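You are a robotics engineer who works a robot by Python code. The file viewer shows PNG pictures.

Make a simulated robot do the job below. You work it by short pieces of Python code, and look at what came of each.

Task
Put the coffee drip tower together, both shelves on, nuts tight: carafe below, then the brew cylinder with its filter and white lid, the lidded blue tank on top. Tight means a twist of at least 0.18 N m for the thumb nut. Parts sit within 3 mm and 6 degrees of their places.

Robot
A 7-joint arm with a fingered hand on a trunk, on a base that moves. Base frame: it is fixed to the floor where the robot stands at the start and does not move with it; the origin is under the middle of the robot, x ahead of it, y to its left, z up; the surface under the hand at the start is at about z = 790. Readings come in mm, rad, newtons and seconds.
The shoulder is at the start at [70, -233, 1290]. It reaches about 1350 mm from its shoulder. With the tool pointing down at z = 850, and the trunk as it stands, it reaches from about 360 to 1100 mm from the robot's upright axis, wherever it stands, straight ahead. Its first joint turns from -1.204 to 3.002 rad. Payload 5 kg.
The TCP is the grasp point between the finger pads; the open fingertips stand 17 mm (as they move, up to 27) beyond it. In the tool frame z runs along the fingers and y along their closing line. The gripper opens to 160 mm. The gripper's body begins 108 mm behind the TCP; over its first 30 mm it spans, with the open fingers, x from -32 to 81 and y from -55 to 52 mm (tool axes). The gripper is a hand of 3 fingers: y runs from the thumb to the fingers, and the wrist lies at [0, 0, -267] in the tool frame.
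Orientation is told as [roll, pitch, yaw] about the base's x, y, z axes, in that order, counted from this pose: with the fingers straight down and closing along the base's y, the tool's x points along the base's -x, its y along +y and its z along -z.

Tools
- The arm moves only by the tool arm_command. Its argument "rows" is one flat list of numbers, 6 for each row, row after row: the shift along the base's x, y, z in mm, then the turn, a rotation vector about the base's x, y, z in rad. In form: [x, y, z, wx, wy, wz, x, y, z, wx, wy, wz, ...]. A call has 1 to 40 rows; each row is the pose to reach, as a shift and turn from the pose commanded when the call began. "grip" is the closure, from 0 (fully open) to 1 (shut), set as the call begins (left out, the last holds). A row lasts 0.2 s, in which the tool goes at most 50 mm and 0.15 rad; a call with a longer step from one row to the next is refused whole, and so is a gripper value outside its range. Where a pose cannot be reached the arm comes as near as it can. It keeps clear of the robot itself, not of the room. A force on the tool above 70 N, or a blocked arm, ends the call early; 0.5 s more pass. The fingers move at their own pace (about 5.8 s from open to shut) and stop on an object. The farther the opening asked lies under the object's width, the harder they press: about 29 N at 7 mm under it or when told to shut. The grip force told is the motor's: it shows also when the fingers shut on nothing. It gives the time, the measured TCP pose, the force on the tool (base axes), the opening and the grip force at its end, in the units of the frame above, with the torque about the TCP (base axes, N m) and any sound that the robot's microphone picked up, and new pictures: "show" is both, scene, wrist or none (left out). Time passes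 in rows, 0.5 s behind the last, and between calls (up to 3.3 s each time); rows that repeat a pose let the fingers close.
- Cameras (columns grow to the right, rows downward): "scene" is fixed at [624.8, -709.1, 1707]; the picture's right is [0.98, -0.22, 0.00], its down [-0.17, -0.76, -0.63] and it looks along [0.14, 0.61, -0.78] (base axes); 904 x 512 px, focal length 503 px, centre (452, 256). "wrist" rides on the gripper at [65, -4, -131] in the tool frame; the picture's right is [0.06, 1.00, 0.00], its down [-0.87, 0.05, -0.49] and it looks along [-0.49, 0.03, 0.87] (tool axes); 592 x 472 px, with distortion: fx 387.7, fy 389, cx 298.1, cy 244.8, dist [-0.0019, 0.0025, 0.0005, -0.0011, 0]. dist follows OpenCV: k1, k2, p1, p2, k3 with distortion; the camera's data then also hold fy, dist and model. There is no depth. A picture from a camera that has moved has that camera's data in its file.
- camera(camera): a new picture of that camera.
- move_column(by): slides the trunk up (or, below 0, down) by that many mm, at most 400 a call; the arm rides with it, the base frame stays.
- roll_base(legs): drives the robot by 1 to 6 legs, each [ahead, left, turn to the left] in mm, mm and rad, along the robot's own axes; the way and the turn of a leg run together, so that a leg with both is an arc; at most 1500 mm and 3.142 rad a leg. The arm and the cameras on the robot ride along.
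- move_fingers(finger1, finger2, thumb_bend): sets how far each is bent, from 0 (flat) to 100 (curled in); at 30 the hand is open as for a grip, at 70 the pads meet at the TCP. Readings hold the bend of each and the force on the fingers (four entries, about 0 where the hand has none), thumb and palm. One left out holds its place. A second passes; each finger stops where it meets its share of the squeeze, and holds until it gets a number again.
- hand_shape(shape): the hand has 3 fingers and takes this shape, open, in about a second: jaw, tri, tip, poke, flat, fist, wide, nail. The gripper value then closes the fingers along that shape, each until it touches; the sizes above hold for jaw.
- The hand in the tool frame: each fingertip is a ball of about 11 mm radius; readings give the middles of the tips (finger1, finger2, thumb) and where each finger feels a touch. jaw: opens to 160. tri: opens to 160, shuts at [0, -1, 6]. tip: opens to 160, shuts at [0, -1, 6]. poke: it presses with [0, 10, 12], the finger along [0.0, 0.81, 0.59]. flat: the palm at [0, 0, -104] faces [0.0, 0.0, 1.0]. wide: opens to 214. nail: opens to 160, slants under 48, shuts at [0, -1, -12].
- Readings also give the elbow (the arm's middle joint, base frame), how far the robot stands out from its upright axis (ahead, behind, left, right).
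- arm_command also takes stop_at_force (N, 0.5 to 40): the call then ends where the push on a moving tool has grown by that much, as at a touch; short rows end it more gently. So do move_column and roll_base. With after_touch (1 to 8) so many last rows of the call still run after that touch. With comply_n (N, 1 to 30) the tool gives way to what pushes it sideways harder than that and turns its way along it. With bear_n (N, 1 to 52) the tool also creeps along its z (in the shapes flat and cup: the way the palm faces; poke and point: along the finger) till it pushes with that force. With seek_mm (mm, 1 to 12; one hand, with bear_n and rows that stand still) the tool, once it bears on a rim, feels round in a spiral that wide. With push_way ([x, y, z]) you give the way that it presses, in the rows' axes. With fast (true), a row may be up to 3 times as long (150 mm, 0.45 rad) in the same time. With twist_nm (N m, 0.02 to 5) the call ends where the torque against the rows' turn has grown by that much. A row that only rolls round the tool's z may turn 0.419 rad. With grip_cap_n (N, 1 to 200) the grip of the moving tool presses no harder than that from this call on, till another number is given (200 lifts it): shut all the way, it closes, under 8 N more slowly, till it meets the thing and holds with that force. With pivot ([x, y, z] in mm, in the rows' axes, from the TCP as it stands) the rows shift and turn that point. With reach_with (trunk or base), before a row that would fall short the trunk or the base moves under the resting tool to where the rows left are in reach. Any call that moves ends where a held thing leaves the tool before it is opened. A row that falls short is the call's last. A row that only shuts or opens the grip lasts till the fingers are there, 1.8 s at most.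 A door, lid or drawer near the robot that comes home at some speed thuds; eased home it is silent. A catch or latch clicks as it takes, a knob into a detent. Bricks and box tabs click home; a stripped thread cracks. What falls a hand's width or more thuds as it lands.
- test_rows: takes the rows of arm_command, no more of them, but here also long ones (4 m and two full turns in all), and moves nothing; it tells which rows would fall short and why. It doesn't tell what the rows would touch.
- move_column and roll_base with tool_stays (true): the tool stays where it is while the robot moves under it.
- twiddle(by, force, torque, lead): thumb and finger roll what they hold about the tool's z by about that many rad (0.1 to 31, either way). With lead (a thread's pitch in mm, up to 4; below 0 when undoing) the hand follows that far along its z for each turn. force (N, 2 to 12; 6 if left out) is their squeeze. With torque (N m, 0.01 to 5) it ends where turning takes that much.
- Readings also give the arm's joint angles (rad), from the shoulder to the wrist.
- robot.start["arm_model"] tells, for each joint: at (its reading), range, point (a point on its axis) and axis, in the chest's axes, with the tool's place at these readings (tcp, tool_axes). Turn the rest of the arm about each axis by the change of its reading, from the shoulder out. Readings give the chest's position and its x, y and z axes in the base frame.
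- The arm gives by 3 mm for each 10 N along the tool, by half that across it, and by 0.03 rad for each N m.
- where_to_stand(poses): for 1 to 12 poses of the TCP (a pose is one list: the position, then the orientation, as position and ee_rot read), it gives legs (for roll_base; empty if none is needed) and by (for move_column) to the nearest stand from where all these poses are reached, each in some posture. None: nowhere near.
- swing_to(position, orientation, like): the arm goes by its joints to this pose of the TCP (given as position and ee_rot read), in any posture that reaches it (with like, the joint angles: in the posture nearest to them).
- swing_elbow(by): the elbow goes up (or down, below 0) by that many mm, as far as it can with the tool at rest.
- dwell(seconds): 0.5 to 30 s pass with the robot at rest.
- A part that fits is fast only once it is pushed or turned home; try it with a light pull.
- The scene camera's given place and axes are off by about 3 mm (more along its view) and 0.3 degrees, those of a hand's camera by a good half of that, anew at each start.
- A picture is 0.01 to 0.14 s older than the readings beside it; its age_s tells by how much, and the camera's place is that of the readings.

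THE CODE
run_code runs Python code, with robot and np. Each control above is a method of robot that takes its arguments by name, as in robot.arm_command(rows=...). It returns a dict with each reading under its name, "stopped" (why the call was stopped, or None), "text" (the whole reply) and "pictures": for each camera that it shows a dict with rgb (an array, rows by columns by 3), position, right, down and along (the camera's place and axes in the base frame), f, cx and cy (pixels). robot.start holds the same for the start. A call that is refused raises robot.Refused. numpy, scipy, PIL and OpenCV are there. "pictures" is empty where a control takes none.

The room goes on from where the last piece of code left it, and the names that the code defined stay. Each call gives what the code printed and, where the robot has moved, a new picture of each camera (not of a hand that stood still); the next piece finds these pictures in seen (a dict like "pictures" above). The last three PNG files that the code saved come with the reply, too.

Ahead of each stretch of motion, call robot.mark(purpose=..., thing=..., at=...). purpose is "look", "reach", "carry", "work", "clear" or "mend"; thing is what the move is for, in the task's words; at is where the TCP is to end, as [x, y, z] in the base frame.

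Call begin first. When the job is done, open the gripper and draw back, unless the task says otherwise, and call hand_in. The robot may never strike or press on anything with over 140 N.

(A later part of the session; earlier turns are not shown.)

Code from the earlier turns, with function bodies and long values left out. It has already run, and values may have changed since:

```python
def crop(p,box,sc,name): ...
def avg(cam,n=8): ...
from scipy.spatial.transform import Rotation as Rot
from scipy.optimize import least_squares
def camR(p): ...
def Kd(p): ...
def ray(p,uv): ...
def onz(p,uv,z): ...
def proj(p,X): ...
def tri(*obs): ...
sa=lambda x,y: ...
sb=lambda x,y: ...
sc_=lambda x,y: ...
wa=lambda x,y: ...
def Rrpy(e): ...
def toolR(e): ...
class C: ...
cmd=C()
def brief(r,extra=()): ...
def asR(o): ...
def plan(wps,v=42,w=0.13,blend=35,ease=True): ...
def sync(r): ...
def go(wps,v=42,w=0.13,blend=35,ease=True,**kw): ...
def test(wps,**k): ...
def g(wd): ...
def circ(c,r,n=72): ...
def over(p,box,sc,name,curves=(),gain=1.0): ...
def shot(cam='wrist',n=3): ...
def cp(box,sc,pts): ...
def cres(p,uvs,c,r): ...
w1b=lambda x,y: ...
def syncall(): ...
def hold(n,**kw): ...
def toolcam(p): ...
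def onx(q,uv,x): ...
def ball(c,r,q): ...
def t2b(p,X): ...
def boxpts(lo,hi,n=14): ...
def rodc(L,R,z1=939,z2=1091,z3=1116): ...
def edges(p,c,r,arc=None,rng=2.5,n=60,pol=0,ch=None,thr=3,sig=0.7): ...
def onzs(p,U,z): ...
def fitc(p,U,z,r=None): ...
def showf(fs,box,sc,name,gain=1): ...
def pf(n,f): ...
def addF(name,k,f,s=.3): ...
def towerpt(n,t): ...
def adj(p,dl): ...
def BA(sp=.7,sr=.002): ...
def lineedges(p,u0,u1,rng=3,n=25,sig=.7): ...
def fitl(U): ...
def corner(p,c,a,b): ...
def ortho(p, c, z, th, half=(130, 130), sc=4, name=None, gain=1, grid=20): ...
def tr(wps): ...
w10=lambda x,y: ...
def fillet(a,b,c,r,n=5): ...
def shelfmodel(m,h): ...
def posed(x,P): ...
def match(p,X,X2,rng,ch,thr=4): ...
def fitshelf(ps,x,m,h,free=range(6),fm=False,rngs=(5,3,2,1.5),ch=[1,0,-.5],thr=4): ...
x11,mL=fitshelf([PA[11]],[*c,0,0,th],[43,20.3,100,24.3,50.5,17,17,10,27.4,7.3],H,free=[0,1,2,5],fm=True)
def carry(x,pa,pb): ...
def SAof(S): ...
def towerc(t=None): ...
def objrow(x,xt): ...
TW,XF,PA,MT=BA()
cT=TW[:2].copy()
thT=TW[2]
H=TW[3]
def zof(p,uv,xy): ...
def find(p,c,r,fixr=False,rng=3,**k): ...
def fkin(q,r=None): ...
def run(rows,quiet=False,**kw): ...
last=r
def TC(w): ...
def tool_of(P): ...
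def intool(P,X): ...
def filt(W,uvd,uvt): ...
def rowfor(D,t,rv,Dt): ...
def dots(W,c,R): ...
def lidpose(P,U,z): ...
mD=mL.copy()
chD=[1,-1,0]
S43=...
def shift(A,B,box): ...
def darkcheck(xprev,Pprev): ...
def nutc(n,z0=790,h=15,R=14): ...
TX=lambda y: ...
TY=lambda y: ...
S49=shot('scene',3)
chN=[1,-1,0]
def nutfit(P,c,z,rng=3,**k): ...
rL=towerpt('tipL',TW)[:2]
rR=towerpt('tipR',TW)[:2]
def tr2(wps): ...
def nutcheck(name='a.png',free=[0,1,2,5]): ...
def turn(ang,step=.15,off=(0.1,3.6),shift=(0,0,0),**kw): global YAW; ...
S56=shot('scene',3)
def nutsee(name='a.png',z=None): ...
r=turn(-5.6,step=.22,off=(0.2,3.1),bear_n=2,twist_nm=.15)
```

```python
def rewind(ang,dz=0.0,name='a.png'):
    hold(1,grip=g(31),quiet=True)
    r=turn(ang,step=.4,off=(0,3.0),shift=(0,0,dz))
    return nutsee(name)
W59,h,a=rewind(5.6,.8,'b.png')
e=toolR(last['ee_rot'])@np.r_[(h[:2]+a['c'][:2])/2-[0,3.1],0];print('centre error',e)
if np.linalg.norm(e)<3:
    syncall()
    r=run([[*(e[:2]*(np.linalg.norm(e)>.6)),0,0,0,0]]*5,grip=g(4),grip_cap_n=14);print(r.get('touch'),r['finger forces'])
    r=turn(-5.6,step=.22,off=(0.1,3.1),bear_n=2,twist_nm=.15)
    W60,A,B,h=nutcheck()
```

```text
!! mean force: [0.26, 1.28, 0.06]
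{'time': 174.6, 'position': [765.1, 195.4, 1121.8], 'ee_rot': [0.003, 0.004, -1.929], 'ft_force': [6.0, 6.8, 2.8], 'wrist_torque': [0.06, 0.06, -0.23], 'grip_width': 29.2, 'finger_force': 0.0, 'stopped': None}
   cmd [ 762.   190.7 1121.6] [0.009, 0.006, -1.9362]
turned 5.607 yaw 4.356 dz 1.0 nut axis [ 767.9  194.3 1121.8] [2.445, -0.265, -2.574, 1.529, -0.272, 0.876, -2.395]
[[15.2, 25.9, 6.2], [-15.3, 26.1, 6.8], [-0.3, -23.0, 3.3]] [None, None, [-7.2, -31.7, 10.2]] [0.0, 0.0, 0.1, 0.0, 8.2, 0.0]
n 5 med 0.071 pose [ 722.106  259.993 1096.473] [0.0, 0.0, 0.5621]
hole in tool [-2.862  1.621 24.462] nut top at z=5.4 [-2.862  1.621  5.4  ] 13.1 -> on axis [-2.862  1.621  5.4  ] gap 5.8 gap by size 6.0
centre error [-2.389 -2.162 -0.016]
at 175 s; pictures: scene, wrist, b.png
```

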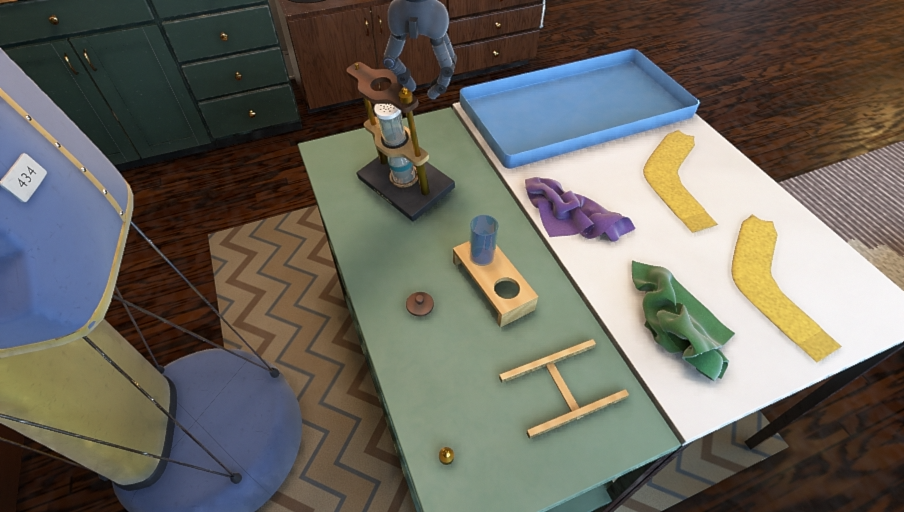

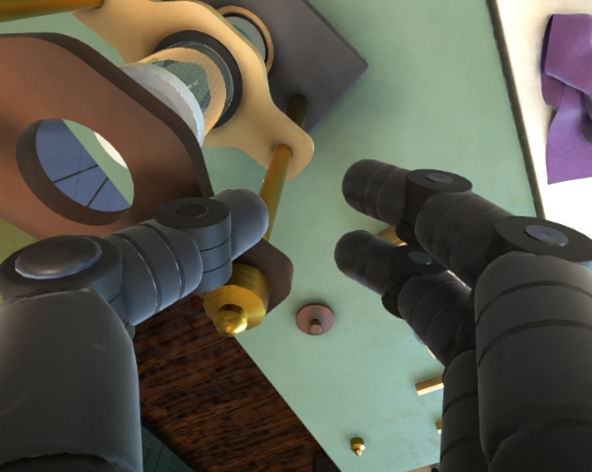

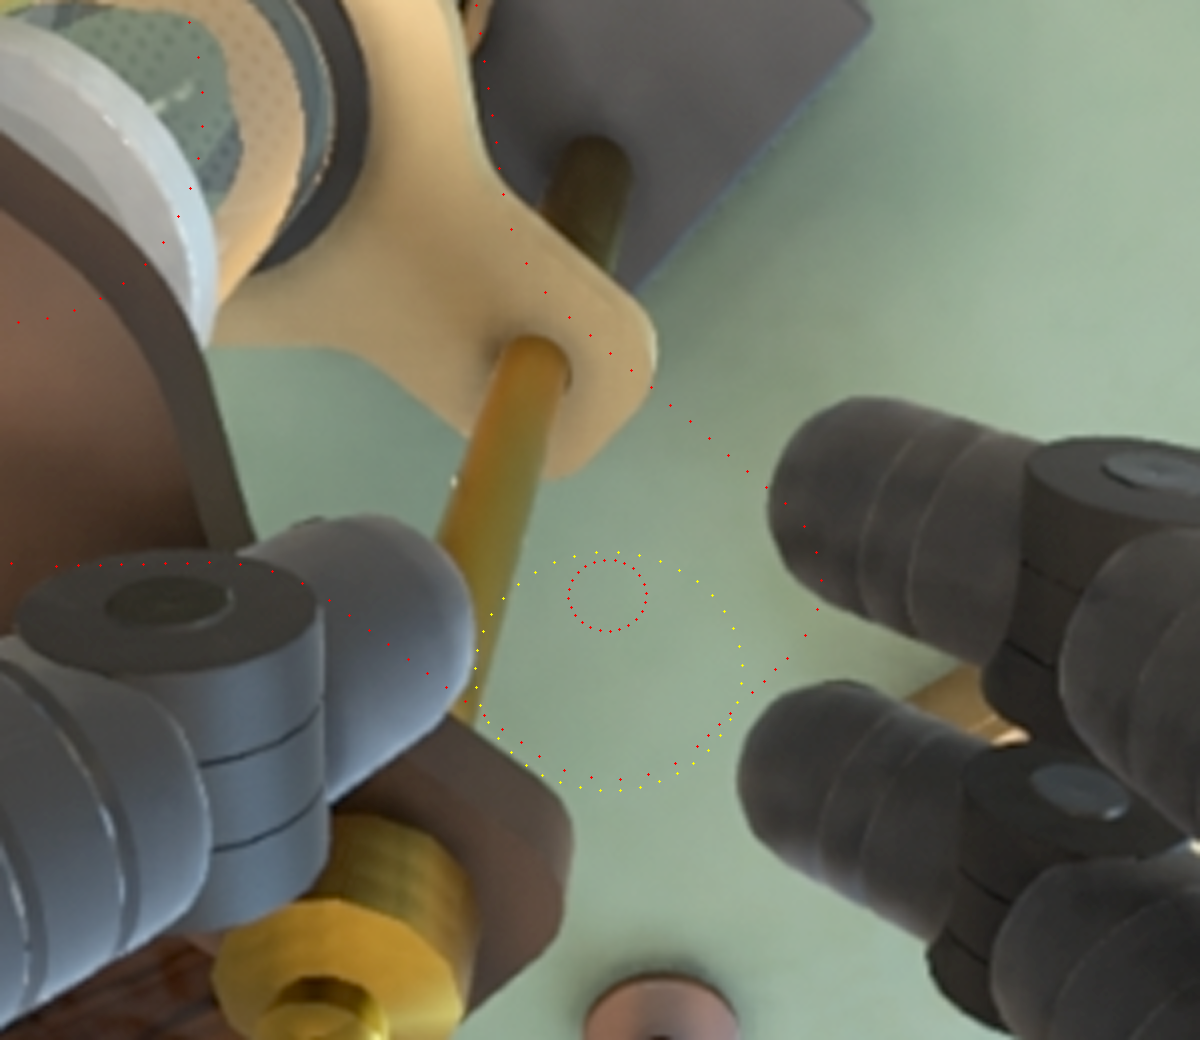

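```python
print(last['text'])
S59=shot('scene',3);P59=adj(W59,MT)
dT=np.array([-np.sin(thT),np.cos(thT)]);mT=np.array([np.cos(thT),np.sin(thT)])
piv=np.r_[cT-TW[10]*mT,790]
def tipT(X,v):
    a,dx,dy,ps=v;Rz=Rot.from_rotvec([0,0,ps]);return Rz.apply(Rot.from_rotvec(-a*np.r_[dT,0]).apply(np.array(X)-piv))+piv+[dx,dy,0]
obs=[(P59,[*rR,1115.3],(150+337/4,60+988/4)),(P59,[*rR,944.7],(150+533/4,60+370/4)),(P59,towerpt('cornerFR',TW),(150+872/4,60+20/4)),(SAof(S59),[*rL,1111.7],(359.5,63.5))]
s=least_squares(lambda v:np.r_[np.concatenate([proj(p,tipT(X,v))[0]-uv for p,X,uv in obs]),v[1:3]/5,v[3]*20],[.14,0,0,0]);print(s.x,s.fun);v=s.x
def shelfx(z,v):
    R=Rot.from_rotvec([0,0,v[3]])*Rot.from_rotvec(-v[0]*np.r_[dT,0])*Rot.from_rotvec([0,0,thT]);return np.r_[tipT([*cT,z],v),R.as_euler('xyz')]
print(shelfx(1099.3,v));xd,_=fitshelf([P59],shelfx(1099.3,v),mD,H,ch=chD,thr=2,free=[0,1,2])
cur=[posed(shelfx(1099.3,v),shelfmodel(mD,H)[0]),posed(shelfx(944.7,v),shelfmodel(mL,H)[0]),tipT(towerc()[0],v)]
over(P59,(0,0,420,360),3,'a.png',cur);over(SAof(S59),(335,30,470,230),6,'b.png',cur)
Rt=toolR(last['ee_rot']);pc=np.array(last['position'])+Rt@last['touch'][2];pb=np.array(last['position'])+Rt@last['fingertips'][2]
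Rs=Rot.from_euler('xyz',xd[3:]);print('touch in shelf (m,d,z)',Rs.inv().apply(pc-xd[:3]),'ball',Rs.inv().apply(pb-xd[:3]))
```

```text
time: 174.6
position: [765.1, 195.4, 1121.8]
ee_rot: [0.003, 0.004, -1.929]
ft_force: [6.0, 6.8, 2.8]
wrist_torque: [0.06, 0.06, -0.23]
grip_width: 29.2
finger_force: 0.0
shape: tip
bend: [62.0, 62.0, 63.0]
finger forces: [0.0, 0.0, 0.1, 0.0, 8.2, 0.0]
fingertips: [[15.2, 25.9, 6.2], [-15.3, 26.1, 6.8], [-0.3, -23.0, 3.3]]
touch: [-, -, [-7.2, -31.7, 10.2]]
joint angles: [2.445, -0.265, -2.574, 1.529, -0.272, 0.876, -2.395]
elbow: [439.1, -70.5, 1675.4]
joints allow a turn about the tool's z of: [5.934, -0.524]
trunk travel left (down, up): [-672.0, 268.0]
robot x, y, heading: [0.9, 2.3, -0.001]
stands out: [844.0, 282.0, 284.0, 318.0]
chest position: [-11.2, 0.6, 1284.0]
chest axes: [[1.0, 0.0001, 0.0082], [-0.0001, 1.0, -0.0001], [-0.0082, 0.0001, 1.0]]
[0.135 0.516 0.239 0.004] [ 0.246 -0.333 -0.322 -0.687  0.937  1.125 -2.487  0.364  0.103  0.048  0.078]
[ 687.001  237.804 1106.535    0.      -0.135    0.566]
n 86 med 0.286 pose [ 684.721  235.439 1105.253] [0.0, -0.135, 0.5661]
touch in shelf (m,d,z) [ 22.218 -55.936   3.262] ball [ 33.77  -58.724   8.71 ]
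at 175 s; pictures: a.png, b.png
```

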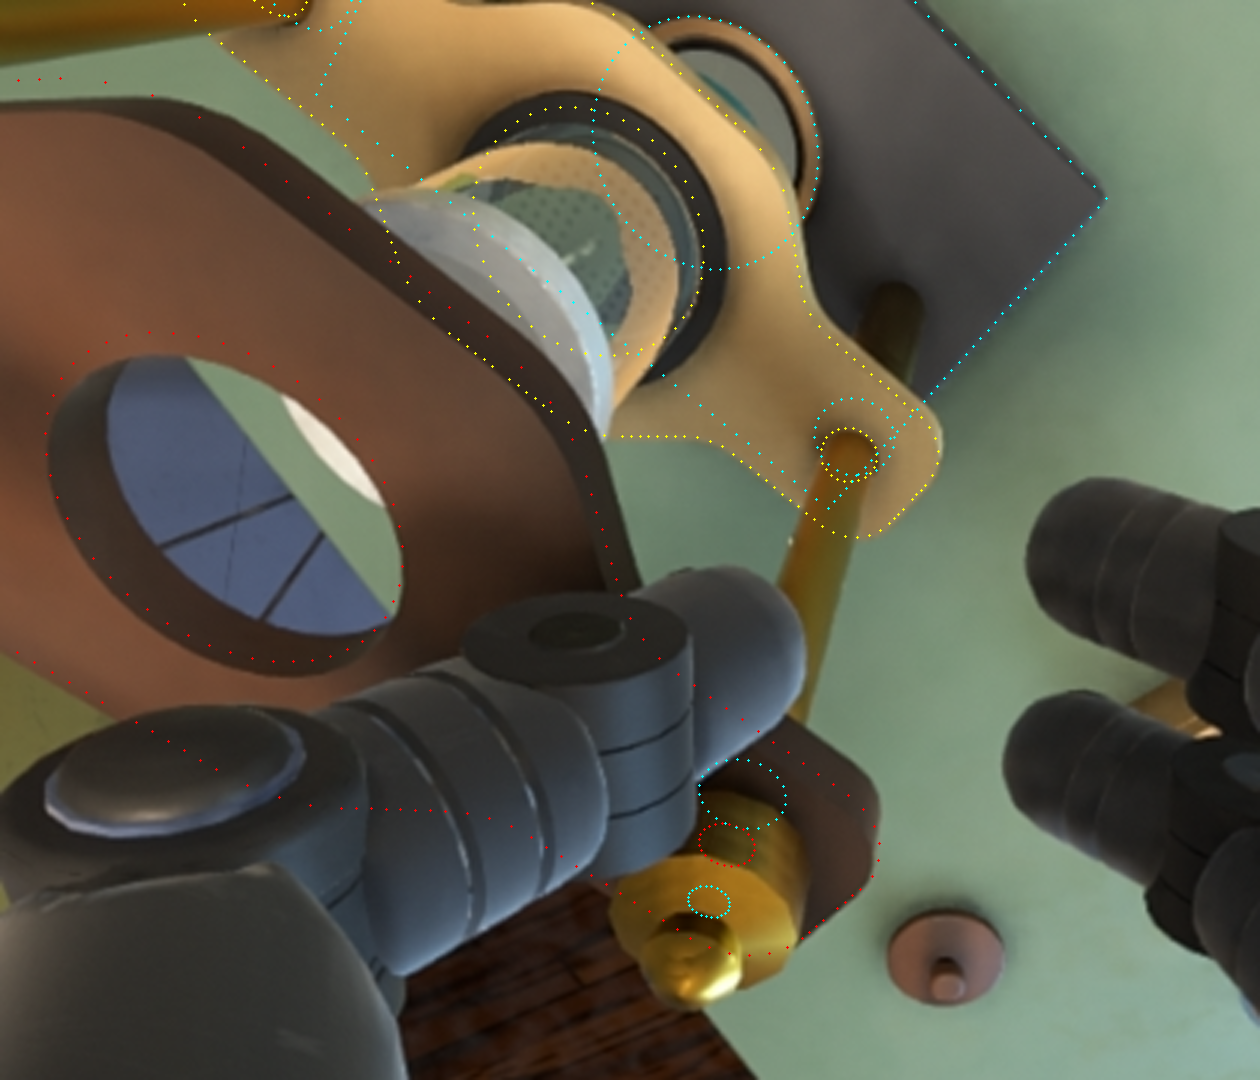

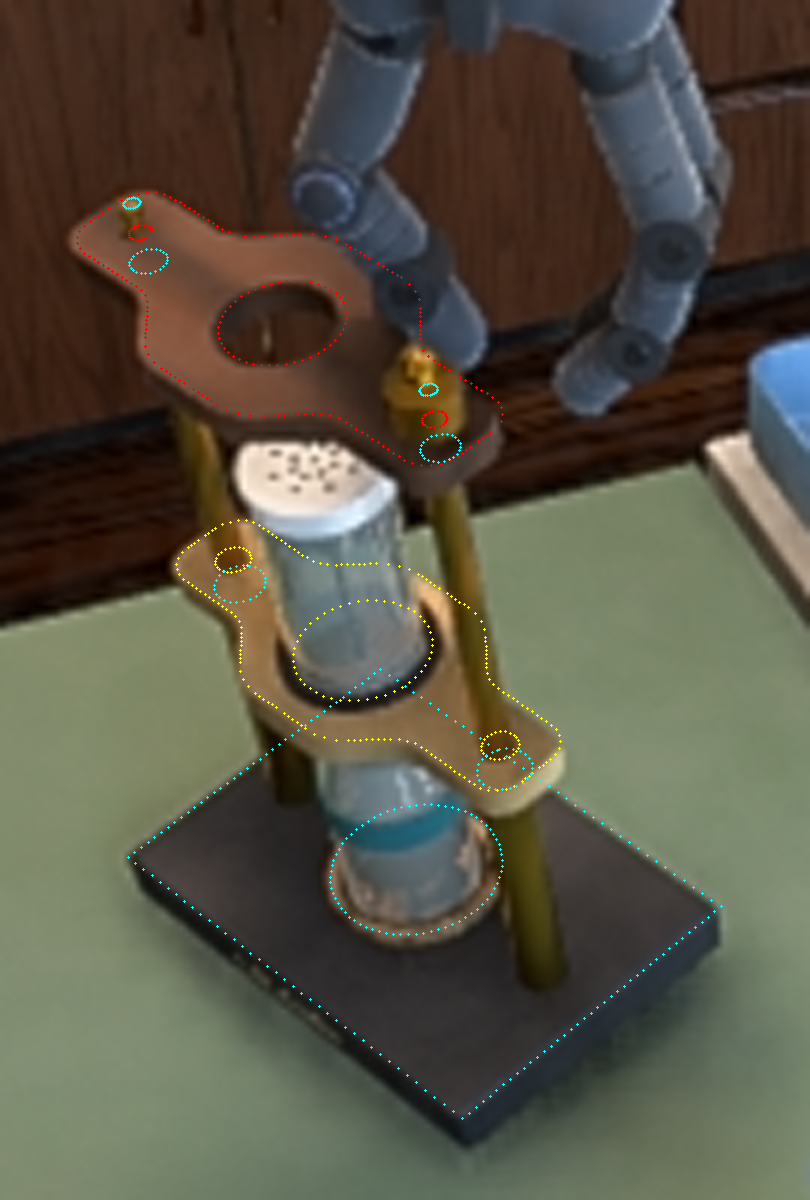

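```python
robot.mark(purpose='mend',thing='coffee drip tower',at=[805,220,1110])
a0=0.138
def arc(a): return Rot.from_rotvec((a0-a)*np.r_[dT,0]).apply(pc-piv)+piv-pc
print(arc(.07),arc(0),arc(-.02))
syncall()
angs=np.linspace(a0,.06,10)[1:]
r=run([np.r_[arc(a_)+[0,0,-1.0*min(1,(i+1)/3)],0,0,0] for i,a_ in enumerate(angs)])
print(r['fingertips'],r.get('touch'),r['finger forces'])
S61=shot('scene',2);crop(S61,(335,30,490,230),5,'b.png')
```

```text
[18.382 11.579 -4.243] [ 37.004  23.31  -10.142] [ 42.256  26.618 -12.109]
{'time': 176.8, 'position': [787.0, 207.8, 1115.9], 'ee_rot': [0.005, 0.004, -1.928], 'ft_force': [8.6, 2.0, 3.2], 'wrist_torque': [0.02, 0.03, -0.14], 'grip_width': 30.3, 'finger_force': 0.0, 'stopped': None}
   cmd [ 786.163  208.668 1115.809] [0.003, 0.004, -1.929]
[[15.2, 25.9, 6.2], [-15.3, 26.1, 6.8], [0.0, -28.1, 5.2]] [None, None, [-6.9, -36.7, 10.9]] [0.0, 0.0, 0.0, 0.0, 9.0, 0.1]
at 177 s; pictures: scene, wrist, b.png
```

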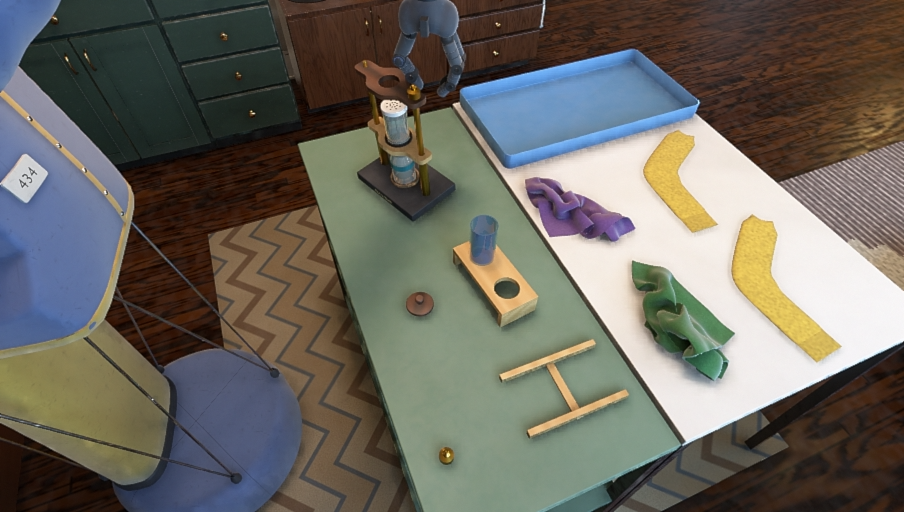

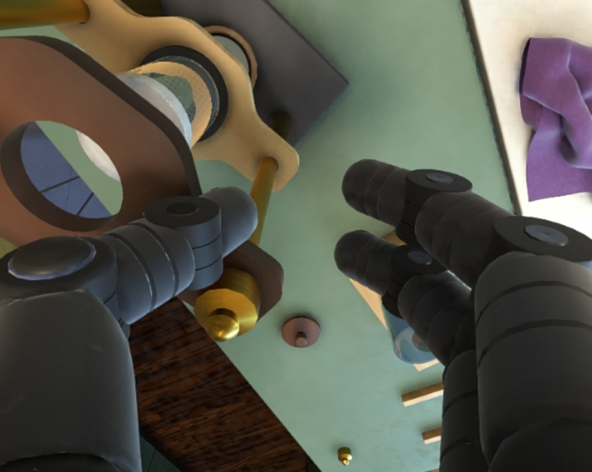

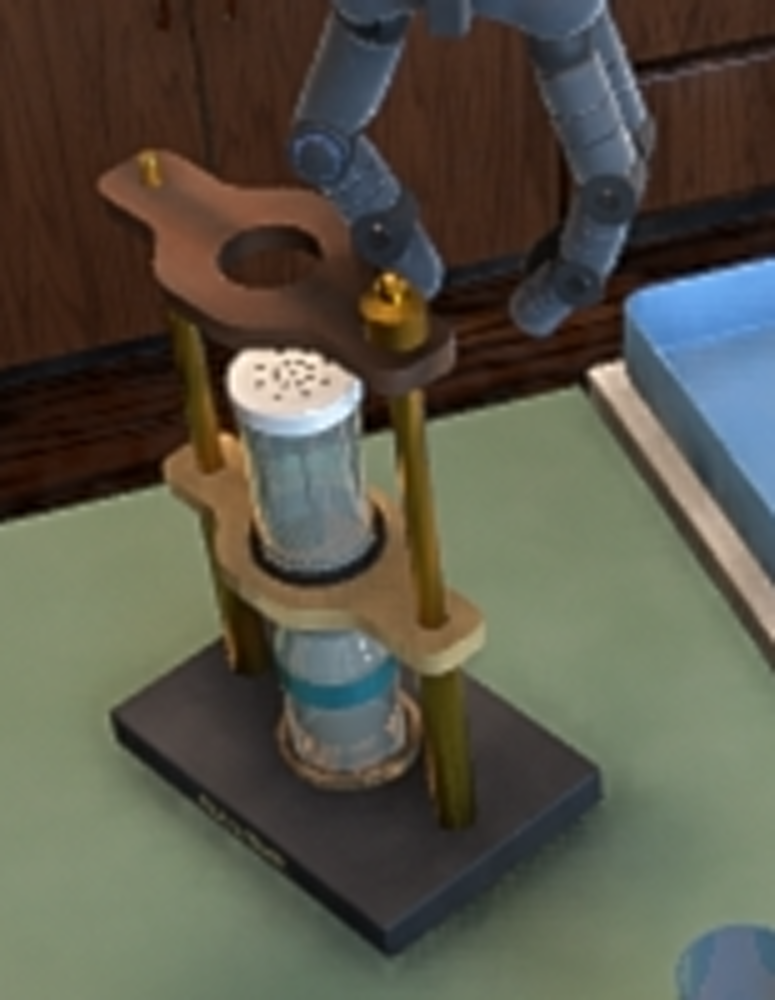

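```python
syncall()
rows=[]
for a_ in np.r_[np.linspace(.075,.015,8)[1:],np.linspace(.015,-.03,9)[1:]]:
    d=arc(a_)-arc(.075);d[2]=(arc(max(a_,0))-arc(.075))[2]*.85;rows.append(np.r_[d,0,0,0])
r=run(rows)
print(r['fingertips'],r.get('touch'),r['finger forces'])
W62=shot();S62=shot('scene',3);P62=adj(W62,MT)
x62,_=fitshelf([P62],[*cT,1099.3,0,0,thT],mD,H,ch=chD,thr=2,rngs=(8,5,3,2,1.5))
xl,_=fitshelf([P62],[*cT,944.7,0,0,thT],mL,H,free=[0,1,5],thr=6,ch=[1,0,-1])
over(P62,(0,0,420,380),3,'a.png',[posed(x62,shelfmodel(mD,H)[0]),posed(xl,shelfmodel(mL,H)[0])]+towerc())
crop(S62,(335,30,490,230),5,'b.png')
print(shift(S43,S62,(405,196,458,225)),shift(S43,S62,(354,165,378,195)),shift(S49,S62,(416,115,434,150)),shift(S49,S62,(358,55,385,80)))
```

```text
{'time': 180.0, 'position': [811.0, 224.4, 1108.4], 'ee_rot': [0.007, 0.0, -1.931], 'ft_force': [-0.1, -0.1, 0.5], 'wrist_torque': [0.0, 0.03, -0.04], 'grip_width': 30.9, 'finger_force': 0.0, 'stopped': None}
   cmd [ 814.83   225.331 1110.578] [0.005, 0.004, -1.928]
[[15.2, 25.9, 6.2], [-15.3, 26.1, 6.8], [0.0, -28.1, 5.2]] None [0.0, 0.1, 0.0, 0.1, 0.0, 0.1]
n 54 med 0.178 pose [ 721.227  259.45  1099.387] [0.0088, 0.0017, 0.5927]
n 59 med 0.211 pose [722.577 259.707 944.7  ] [0.0, 0.0, 0.5543]
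(array([-0.51,  0.28], dtype=float32), 0.968) (array([-0.32, -0.36], dtype=float32), 0.887) (array([-0.47, -0.11], dtype=float32), 0.987) (array([-0.37,  0.02], dtype=float32), 0.984)
at 180 s; pictures: scene, wrist, a.png, b.png
```

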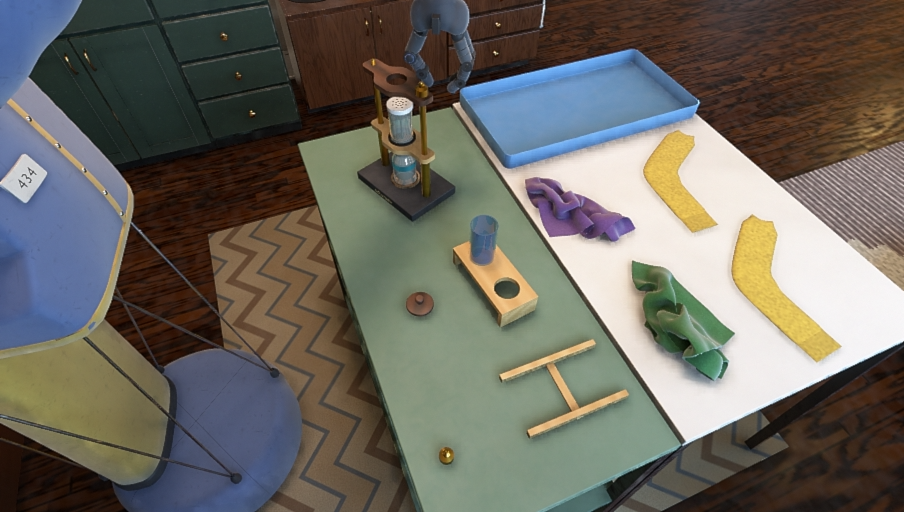

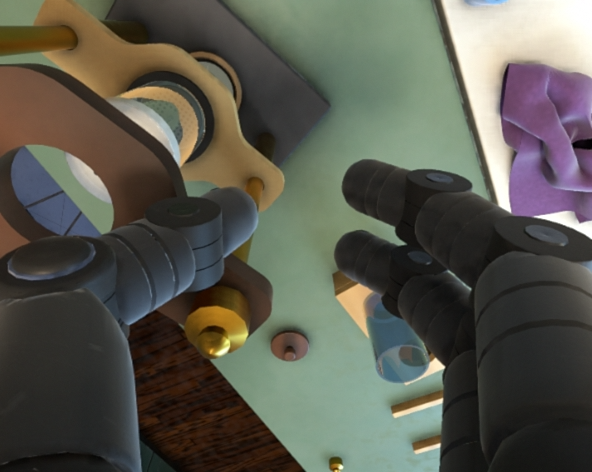

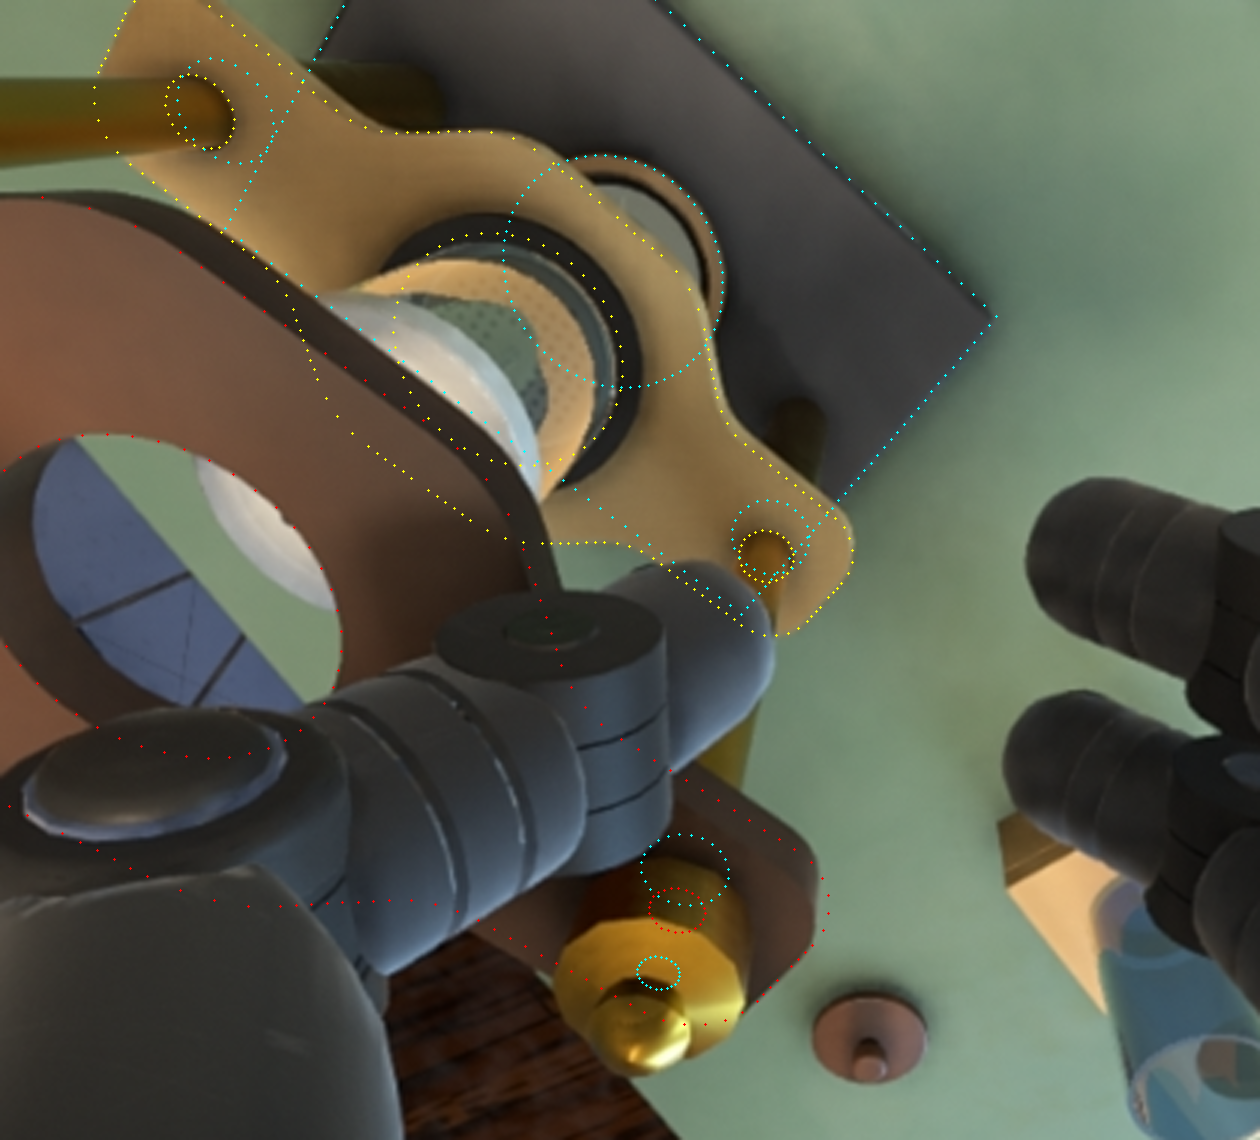

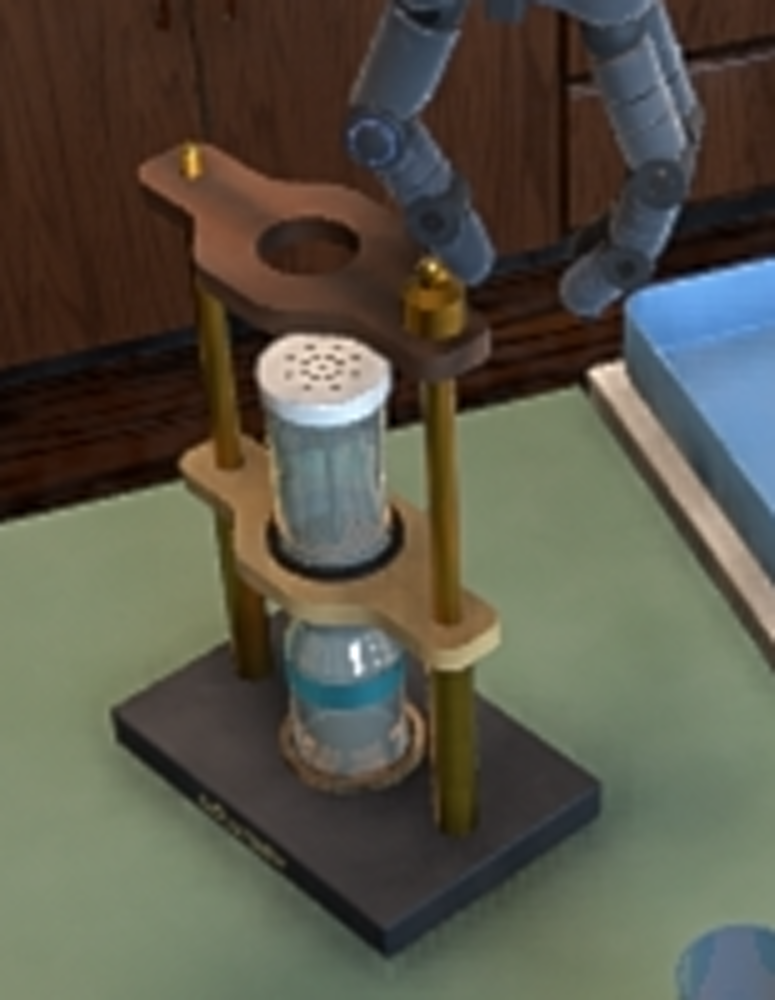

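```python
cT=cT+[-.8,0];rR=rR+[-.8,0];rL=rL+[-.8,0]
yw=3.75;tgt=rR-3.1*TY(yw)
robot.mark(purpose='mend',thing='thumb nut',at=[float(tgt[0]),float(tgt[1]),1122])
syncall()
r=go([((814,226,1162),4.3),((*tgt,1162),yw),((*tgt,1150),yw)],blend=12,v=20,w=.1,grip=g(42))
YAW=yw;print(r['joint angles'])
def nutsee(name='a.png',zt=None):
    W=shot();P=adj(W,MT);q=TC(W);t,Rt=tool_of(P)
    x,_=fitshelf([P],[*cT,1099.3,0,0,thT],mD,H,free=[0,1,2],ch=chD,thr=2,rngs=(6,4,3,2,1.5))
    hs=[(posed(x,[0,s*H,0])-t)@Rt for s in(1,-1)];h=min(hs,key=lambda v:np.linalg.norm(v[:2]))
    z=h[2]-13.3-(zt or 0)
    a=find(q,[h[0],h[1],z],13.1,rng=6,pol=-1,ch=chN,thr=1.5,arc=[(40,160),(200,330)])
    o=q['position'];v=a['c']-o;s=(h[0]-o[0])/v[0];top=o+s*v
    print('hole in tool',h,'nut top',a['c'],round(a['r'],2),'gap by axis',round(h[2]-top[2]-13.3,1),'gap by size',round(h[2]-(o[2]+v[2]*13.15/a['r'])-13.3,1))
    over(q,(100,20,450,320),3,name,[(posed(x,shelfmodel(mD,H)[0])-t)@Rt,circ(a['c'],a['r'],40)],gain=1.3)
    return W,h,a
W63,h,a=nutsee(zt=2.9)
```

```text
{'time': 182.7, 'position': [762.3, 194.1, 1152.3], 'ee_rot': [-0.004, 0.007, -2.534], 'ft_force': [-0.1, 0.8, 0.0], 'wrist_torque': [0.0, 0.01, 0.01], 'grip_width': 40.9, 'finger_force': 0.0, 'stopped': None}
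   cmd [ 762.345  195.001 1150.   ] [0.0, 0.0, -2.5332]
[2.302, -0.103, -2.232, 1.464, -0.885, 0.801, -2.145]
n 128 med 0.206 pose [ 719.672  258.366 1097.73 ] [0.0, 0.0, 0.5621]
hole in tool [-1.727  2.381 53.201] nut top [-1.001  2.555 37.001] 13.33 gap by axis 1.1 gap by size 5.2
at 183 s; pictures: scene, wrist, a.png
```

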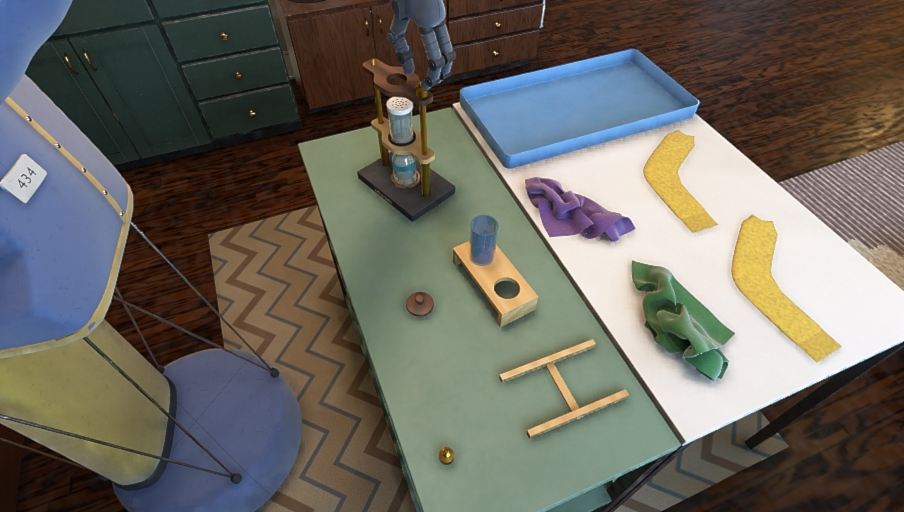

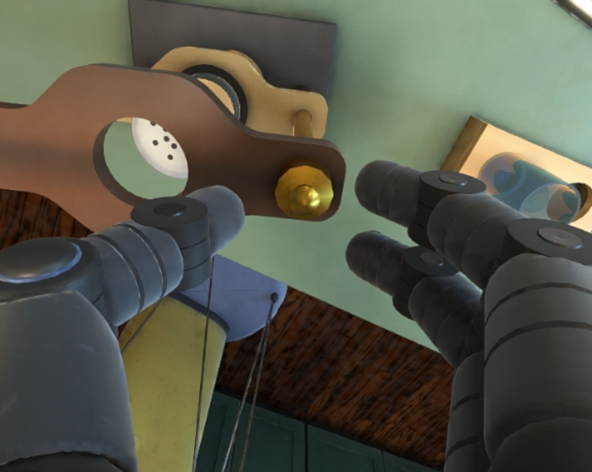

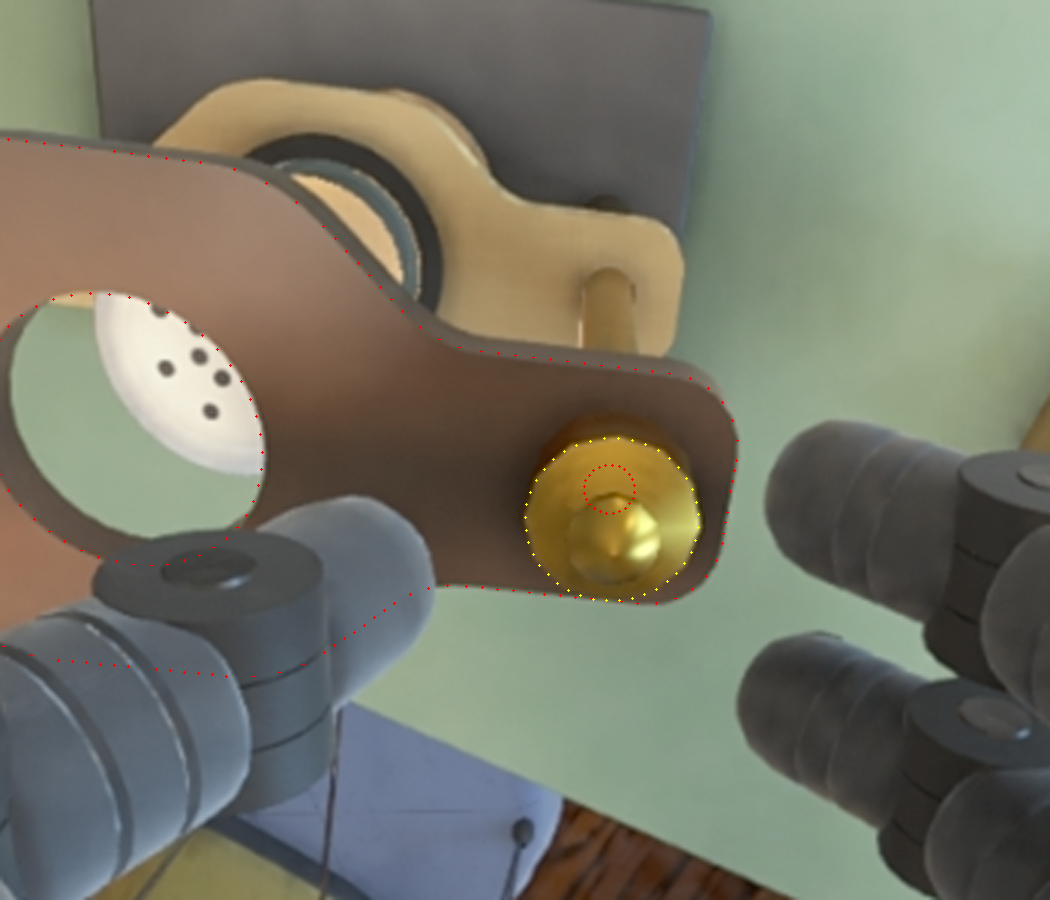

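```python
import inspect
print(last['text'])
S=shot('scene');W=shot('wrist')
from PIL import Image
Image.fromarray(S['rgb'].astype('uint8')).save('s.png');Image.fromarray(W['rgb'].astype('uint8')).save('w.png')
```

```text
time: 182.7
position: [762.3, 194.1, 1152.3]
ee_rot: [-0.004, 0.007, -2.534]
ft_force: [-0.1, 0.8, 0.0]
wrist_torque: [0.0, 0.01, 0.01]
grip_width: 40.9
finger_force: 0.0
shape: tip
bend: [60.0, 60.0, 60.0]
finger forces: [0.0, 0.0, 0.1, 0.0, 0.0, 0.1]
fingertips: [[14.8, 30.6, 7.4], [-15.2, 31.1, 7.2], [0.4, -32.5, 5.1]]
joint angles: [2.302, -0.103, -2.232, 1.464, -0.885, 0.801, -2.145]
elbow: [500.0, -148.0, 1634.4]
joints allow a turn about the tool's z of: [5.236, -1.222]
trunk travel left (down, up): [-672.0, 268.0]
robot x, y, heading: [0.9, 2.3, -0.001]
stands out: [839.0, 282.0, 280.0, 310.0]
chest position: [-9.7, -1.2, 1282.8]
chest axes: [[1.0, 0.0, 0.0084], [0.0, 1.0, 0.0008], [-0.0084, -0.0008, 1.0]]
at 183 s; pictures: s.png, w.png
```

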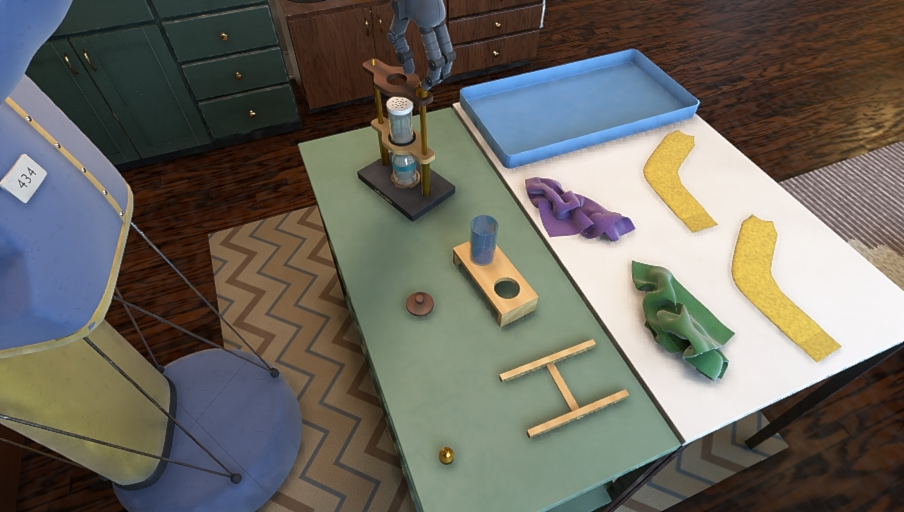

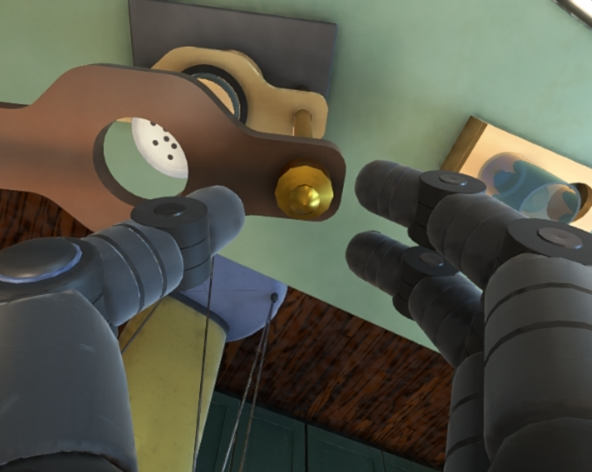

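```python
syncall();Rt=toolR(last['ee_rot']);d=Rt@[-1.2,-0.6,0];d[2]=0
tg=cmd.p+d+[0,0,-31.0]
robot.mark(purpose='reach',thing='thumb nut',at=[float(v) for v in tg])
rows=[[d[0]*min(1,(i+1)/2),d[1]*min(1,(i+1)/2),z,0,0,0] for i,z in enumerate([-5,-10,-15,-20,-25,-29,-31])]
r=run(rows,stop_at_force=3)
W,h,a=nutsee('a.png',zt=2.9)
```

```text
{'time': 184.4, 'position': [760.4, 194.9, 1120.3], 'ee_rot': [-0.004, 0.007, -2.532], 'ft_force': [0.3, 0.7, 0.7], 'wrist_torque': [0.0, 0.01, 0.0], 'grip_width': 40.9, 'finger_force': 0.1, 'stopped': None}
   cmd [ 760.972  193.908 1121.3  ] [-0.004, 0.007, -2.534]
n 94 med 0.195 pose [ 720.112  260.217 1099.121] [0.0, 0.0, 0.5621]
hole in tool [-0.075  3.789 21.461] nut top [0.751 4.13  5.261] 13.21 gap by axis 1.2 gap by size 3.5
at 184 s; pictures: scene, wrist, a.png
```

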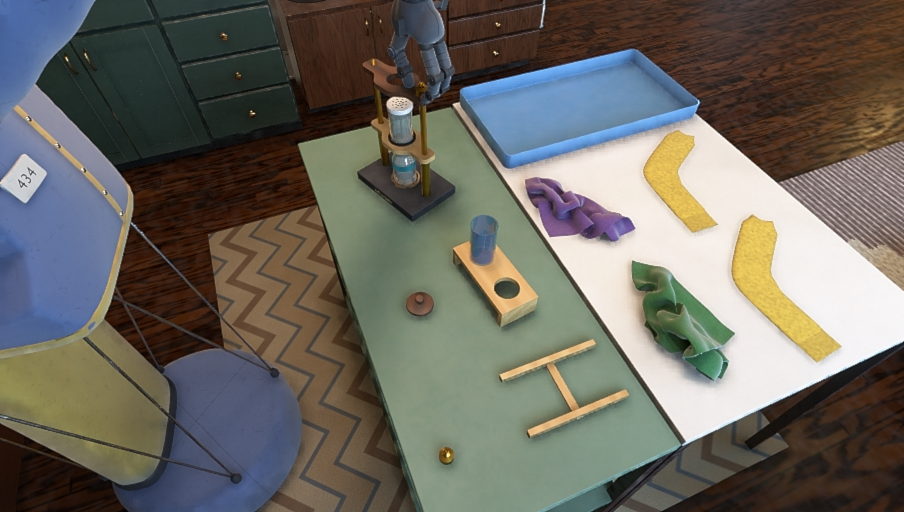

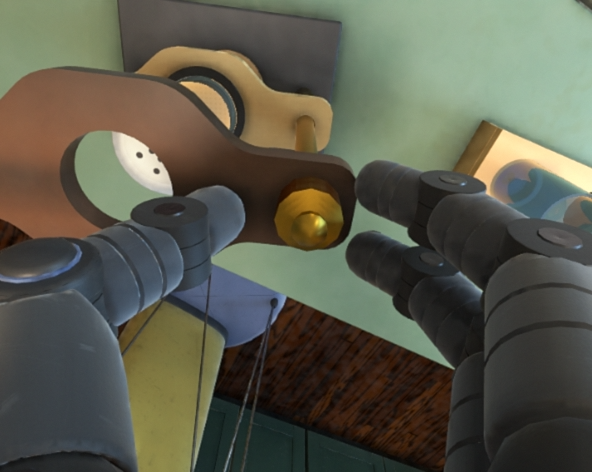

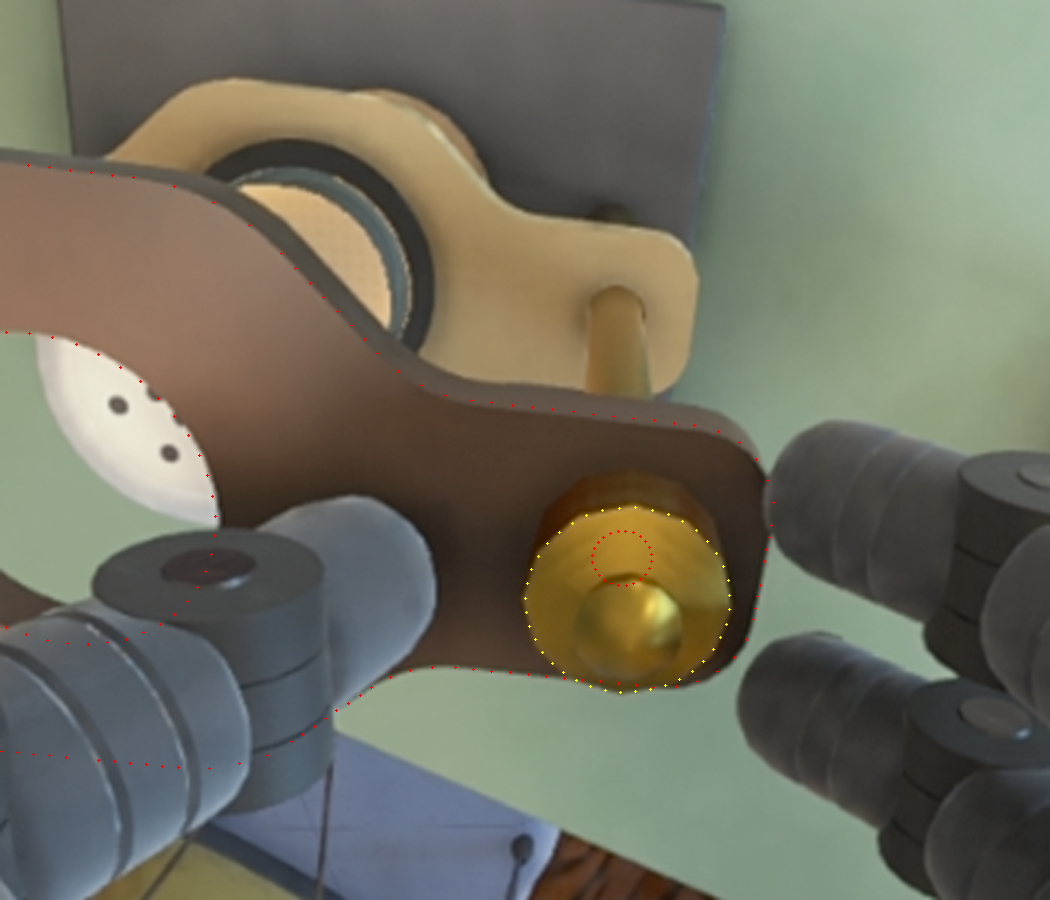

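```python
robot.mark(purpose='work',thing='thumb nut',at=[761,194,1121])
Rt=toolR(last['ee_rot']);d=Rt@[0.4,0.8,-0.8]
r=run([[*d,0,0,0]],grip=g(4),grip_cap_n=16)
print(r['text'])
W,A,B,h=nutcheck('a.png',free=[0,1,2])
```

```text
{'time': 185.1, 'position': [762.6, 193.2, 1120.8], 'ee_rot': [-0.004, 0.007, -2.532], 'ft_force': [-0.2, 0.5, 0.8], 'wrist_torque': [-0.02, 0.01, -0.02], 'grip_width': 26.7, 'finger_force': 0.1, 'stopped': None}
   cmd [ 761.755  193.475 1122.1  ] [-0.004, 0.007, -2.534]
time: 185.1
position: [762.6, 193.2, 1120.8]
ee_rot: [-0.004, 0.007, -2.532]
ft_force: [-0.2, 0.5, 0.8]
wrist_torque: [-0.02, 0.01, -0.02]
grip_width: 26.7
finger_force: 0.1
shape: tip
bend: [63.0, 63.0, 63.0]
finger forces: [0.0, 0.1, 0.0, 0.0, 0.6, 0.0]
fingertips: [[14.4, 24.2, 7.1], [-14.7, 24.1, 7.0], [0.4, -26.2, 4.9]]
touch: [-, -, [-6.6, -28.8, 19.2]]
joint angles: [2.267, -0.103, -2.236, 1.482, -0.871, 0.756, -2.129]
elbow: [513.2, -145.0, 1621.5]
joints allow a turn about the tool's z of: [5.236, -1.222]
trunk travel left (down, up): [-672.0, 268.0]
robot x, y, heading: [0.9, 2.3, -0.001]
stands out: [838.0, 282.0, 280.0, 310.0]
chest position: [-9.8, -1.1, 1282.8]
chest axes: [[1.0, 0.0, 0.0085], [0.0, 1.0, 0.0008], [-0.0085, -0.0008, 1.0]]
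n 84 med 0.205 pose [ 719.994  259.605 1099.404] [0.0, 0.0, 0.5621]
nut top(tool) [-0.067  3.098  5.4  ] bottom [ 0.733  3.76  18.7  ] 0.10850828658904987 0.12833517784369075
hole [ 762.551  192.047 1099.404] top-hole [ 0.754  0.08  16.216] bottom-hole [1.848 0.119 2.921] hole in tool [-0.877  2.814 21.611]
at 185 s; pictures: scene, wrist, a.png
```

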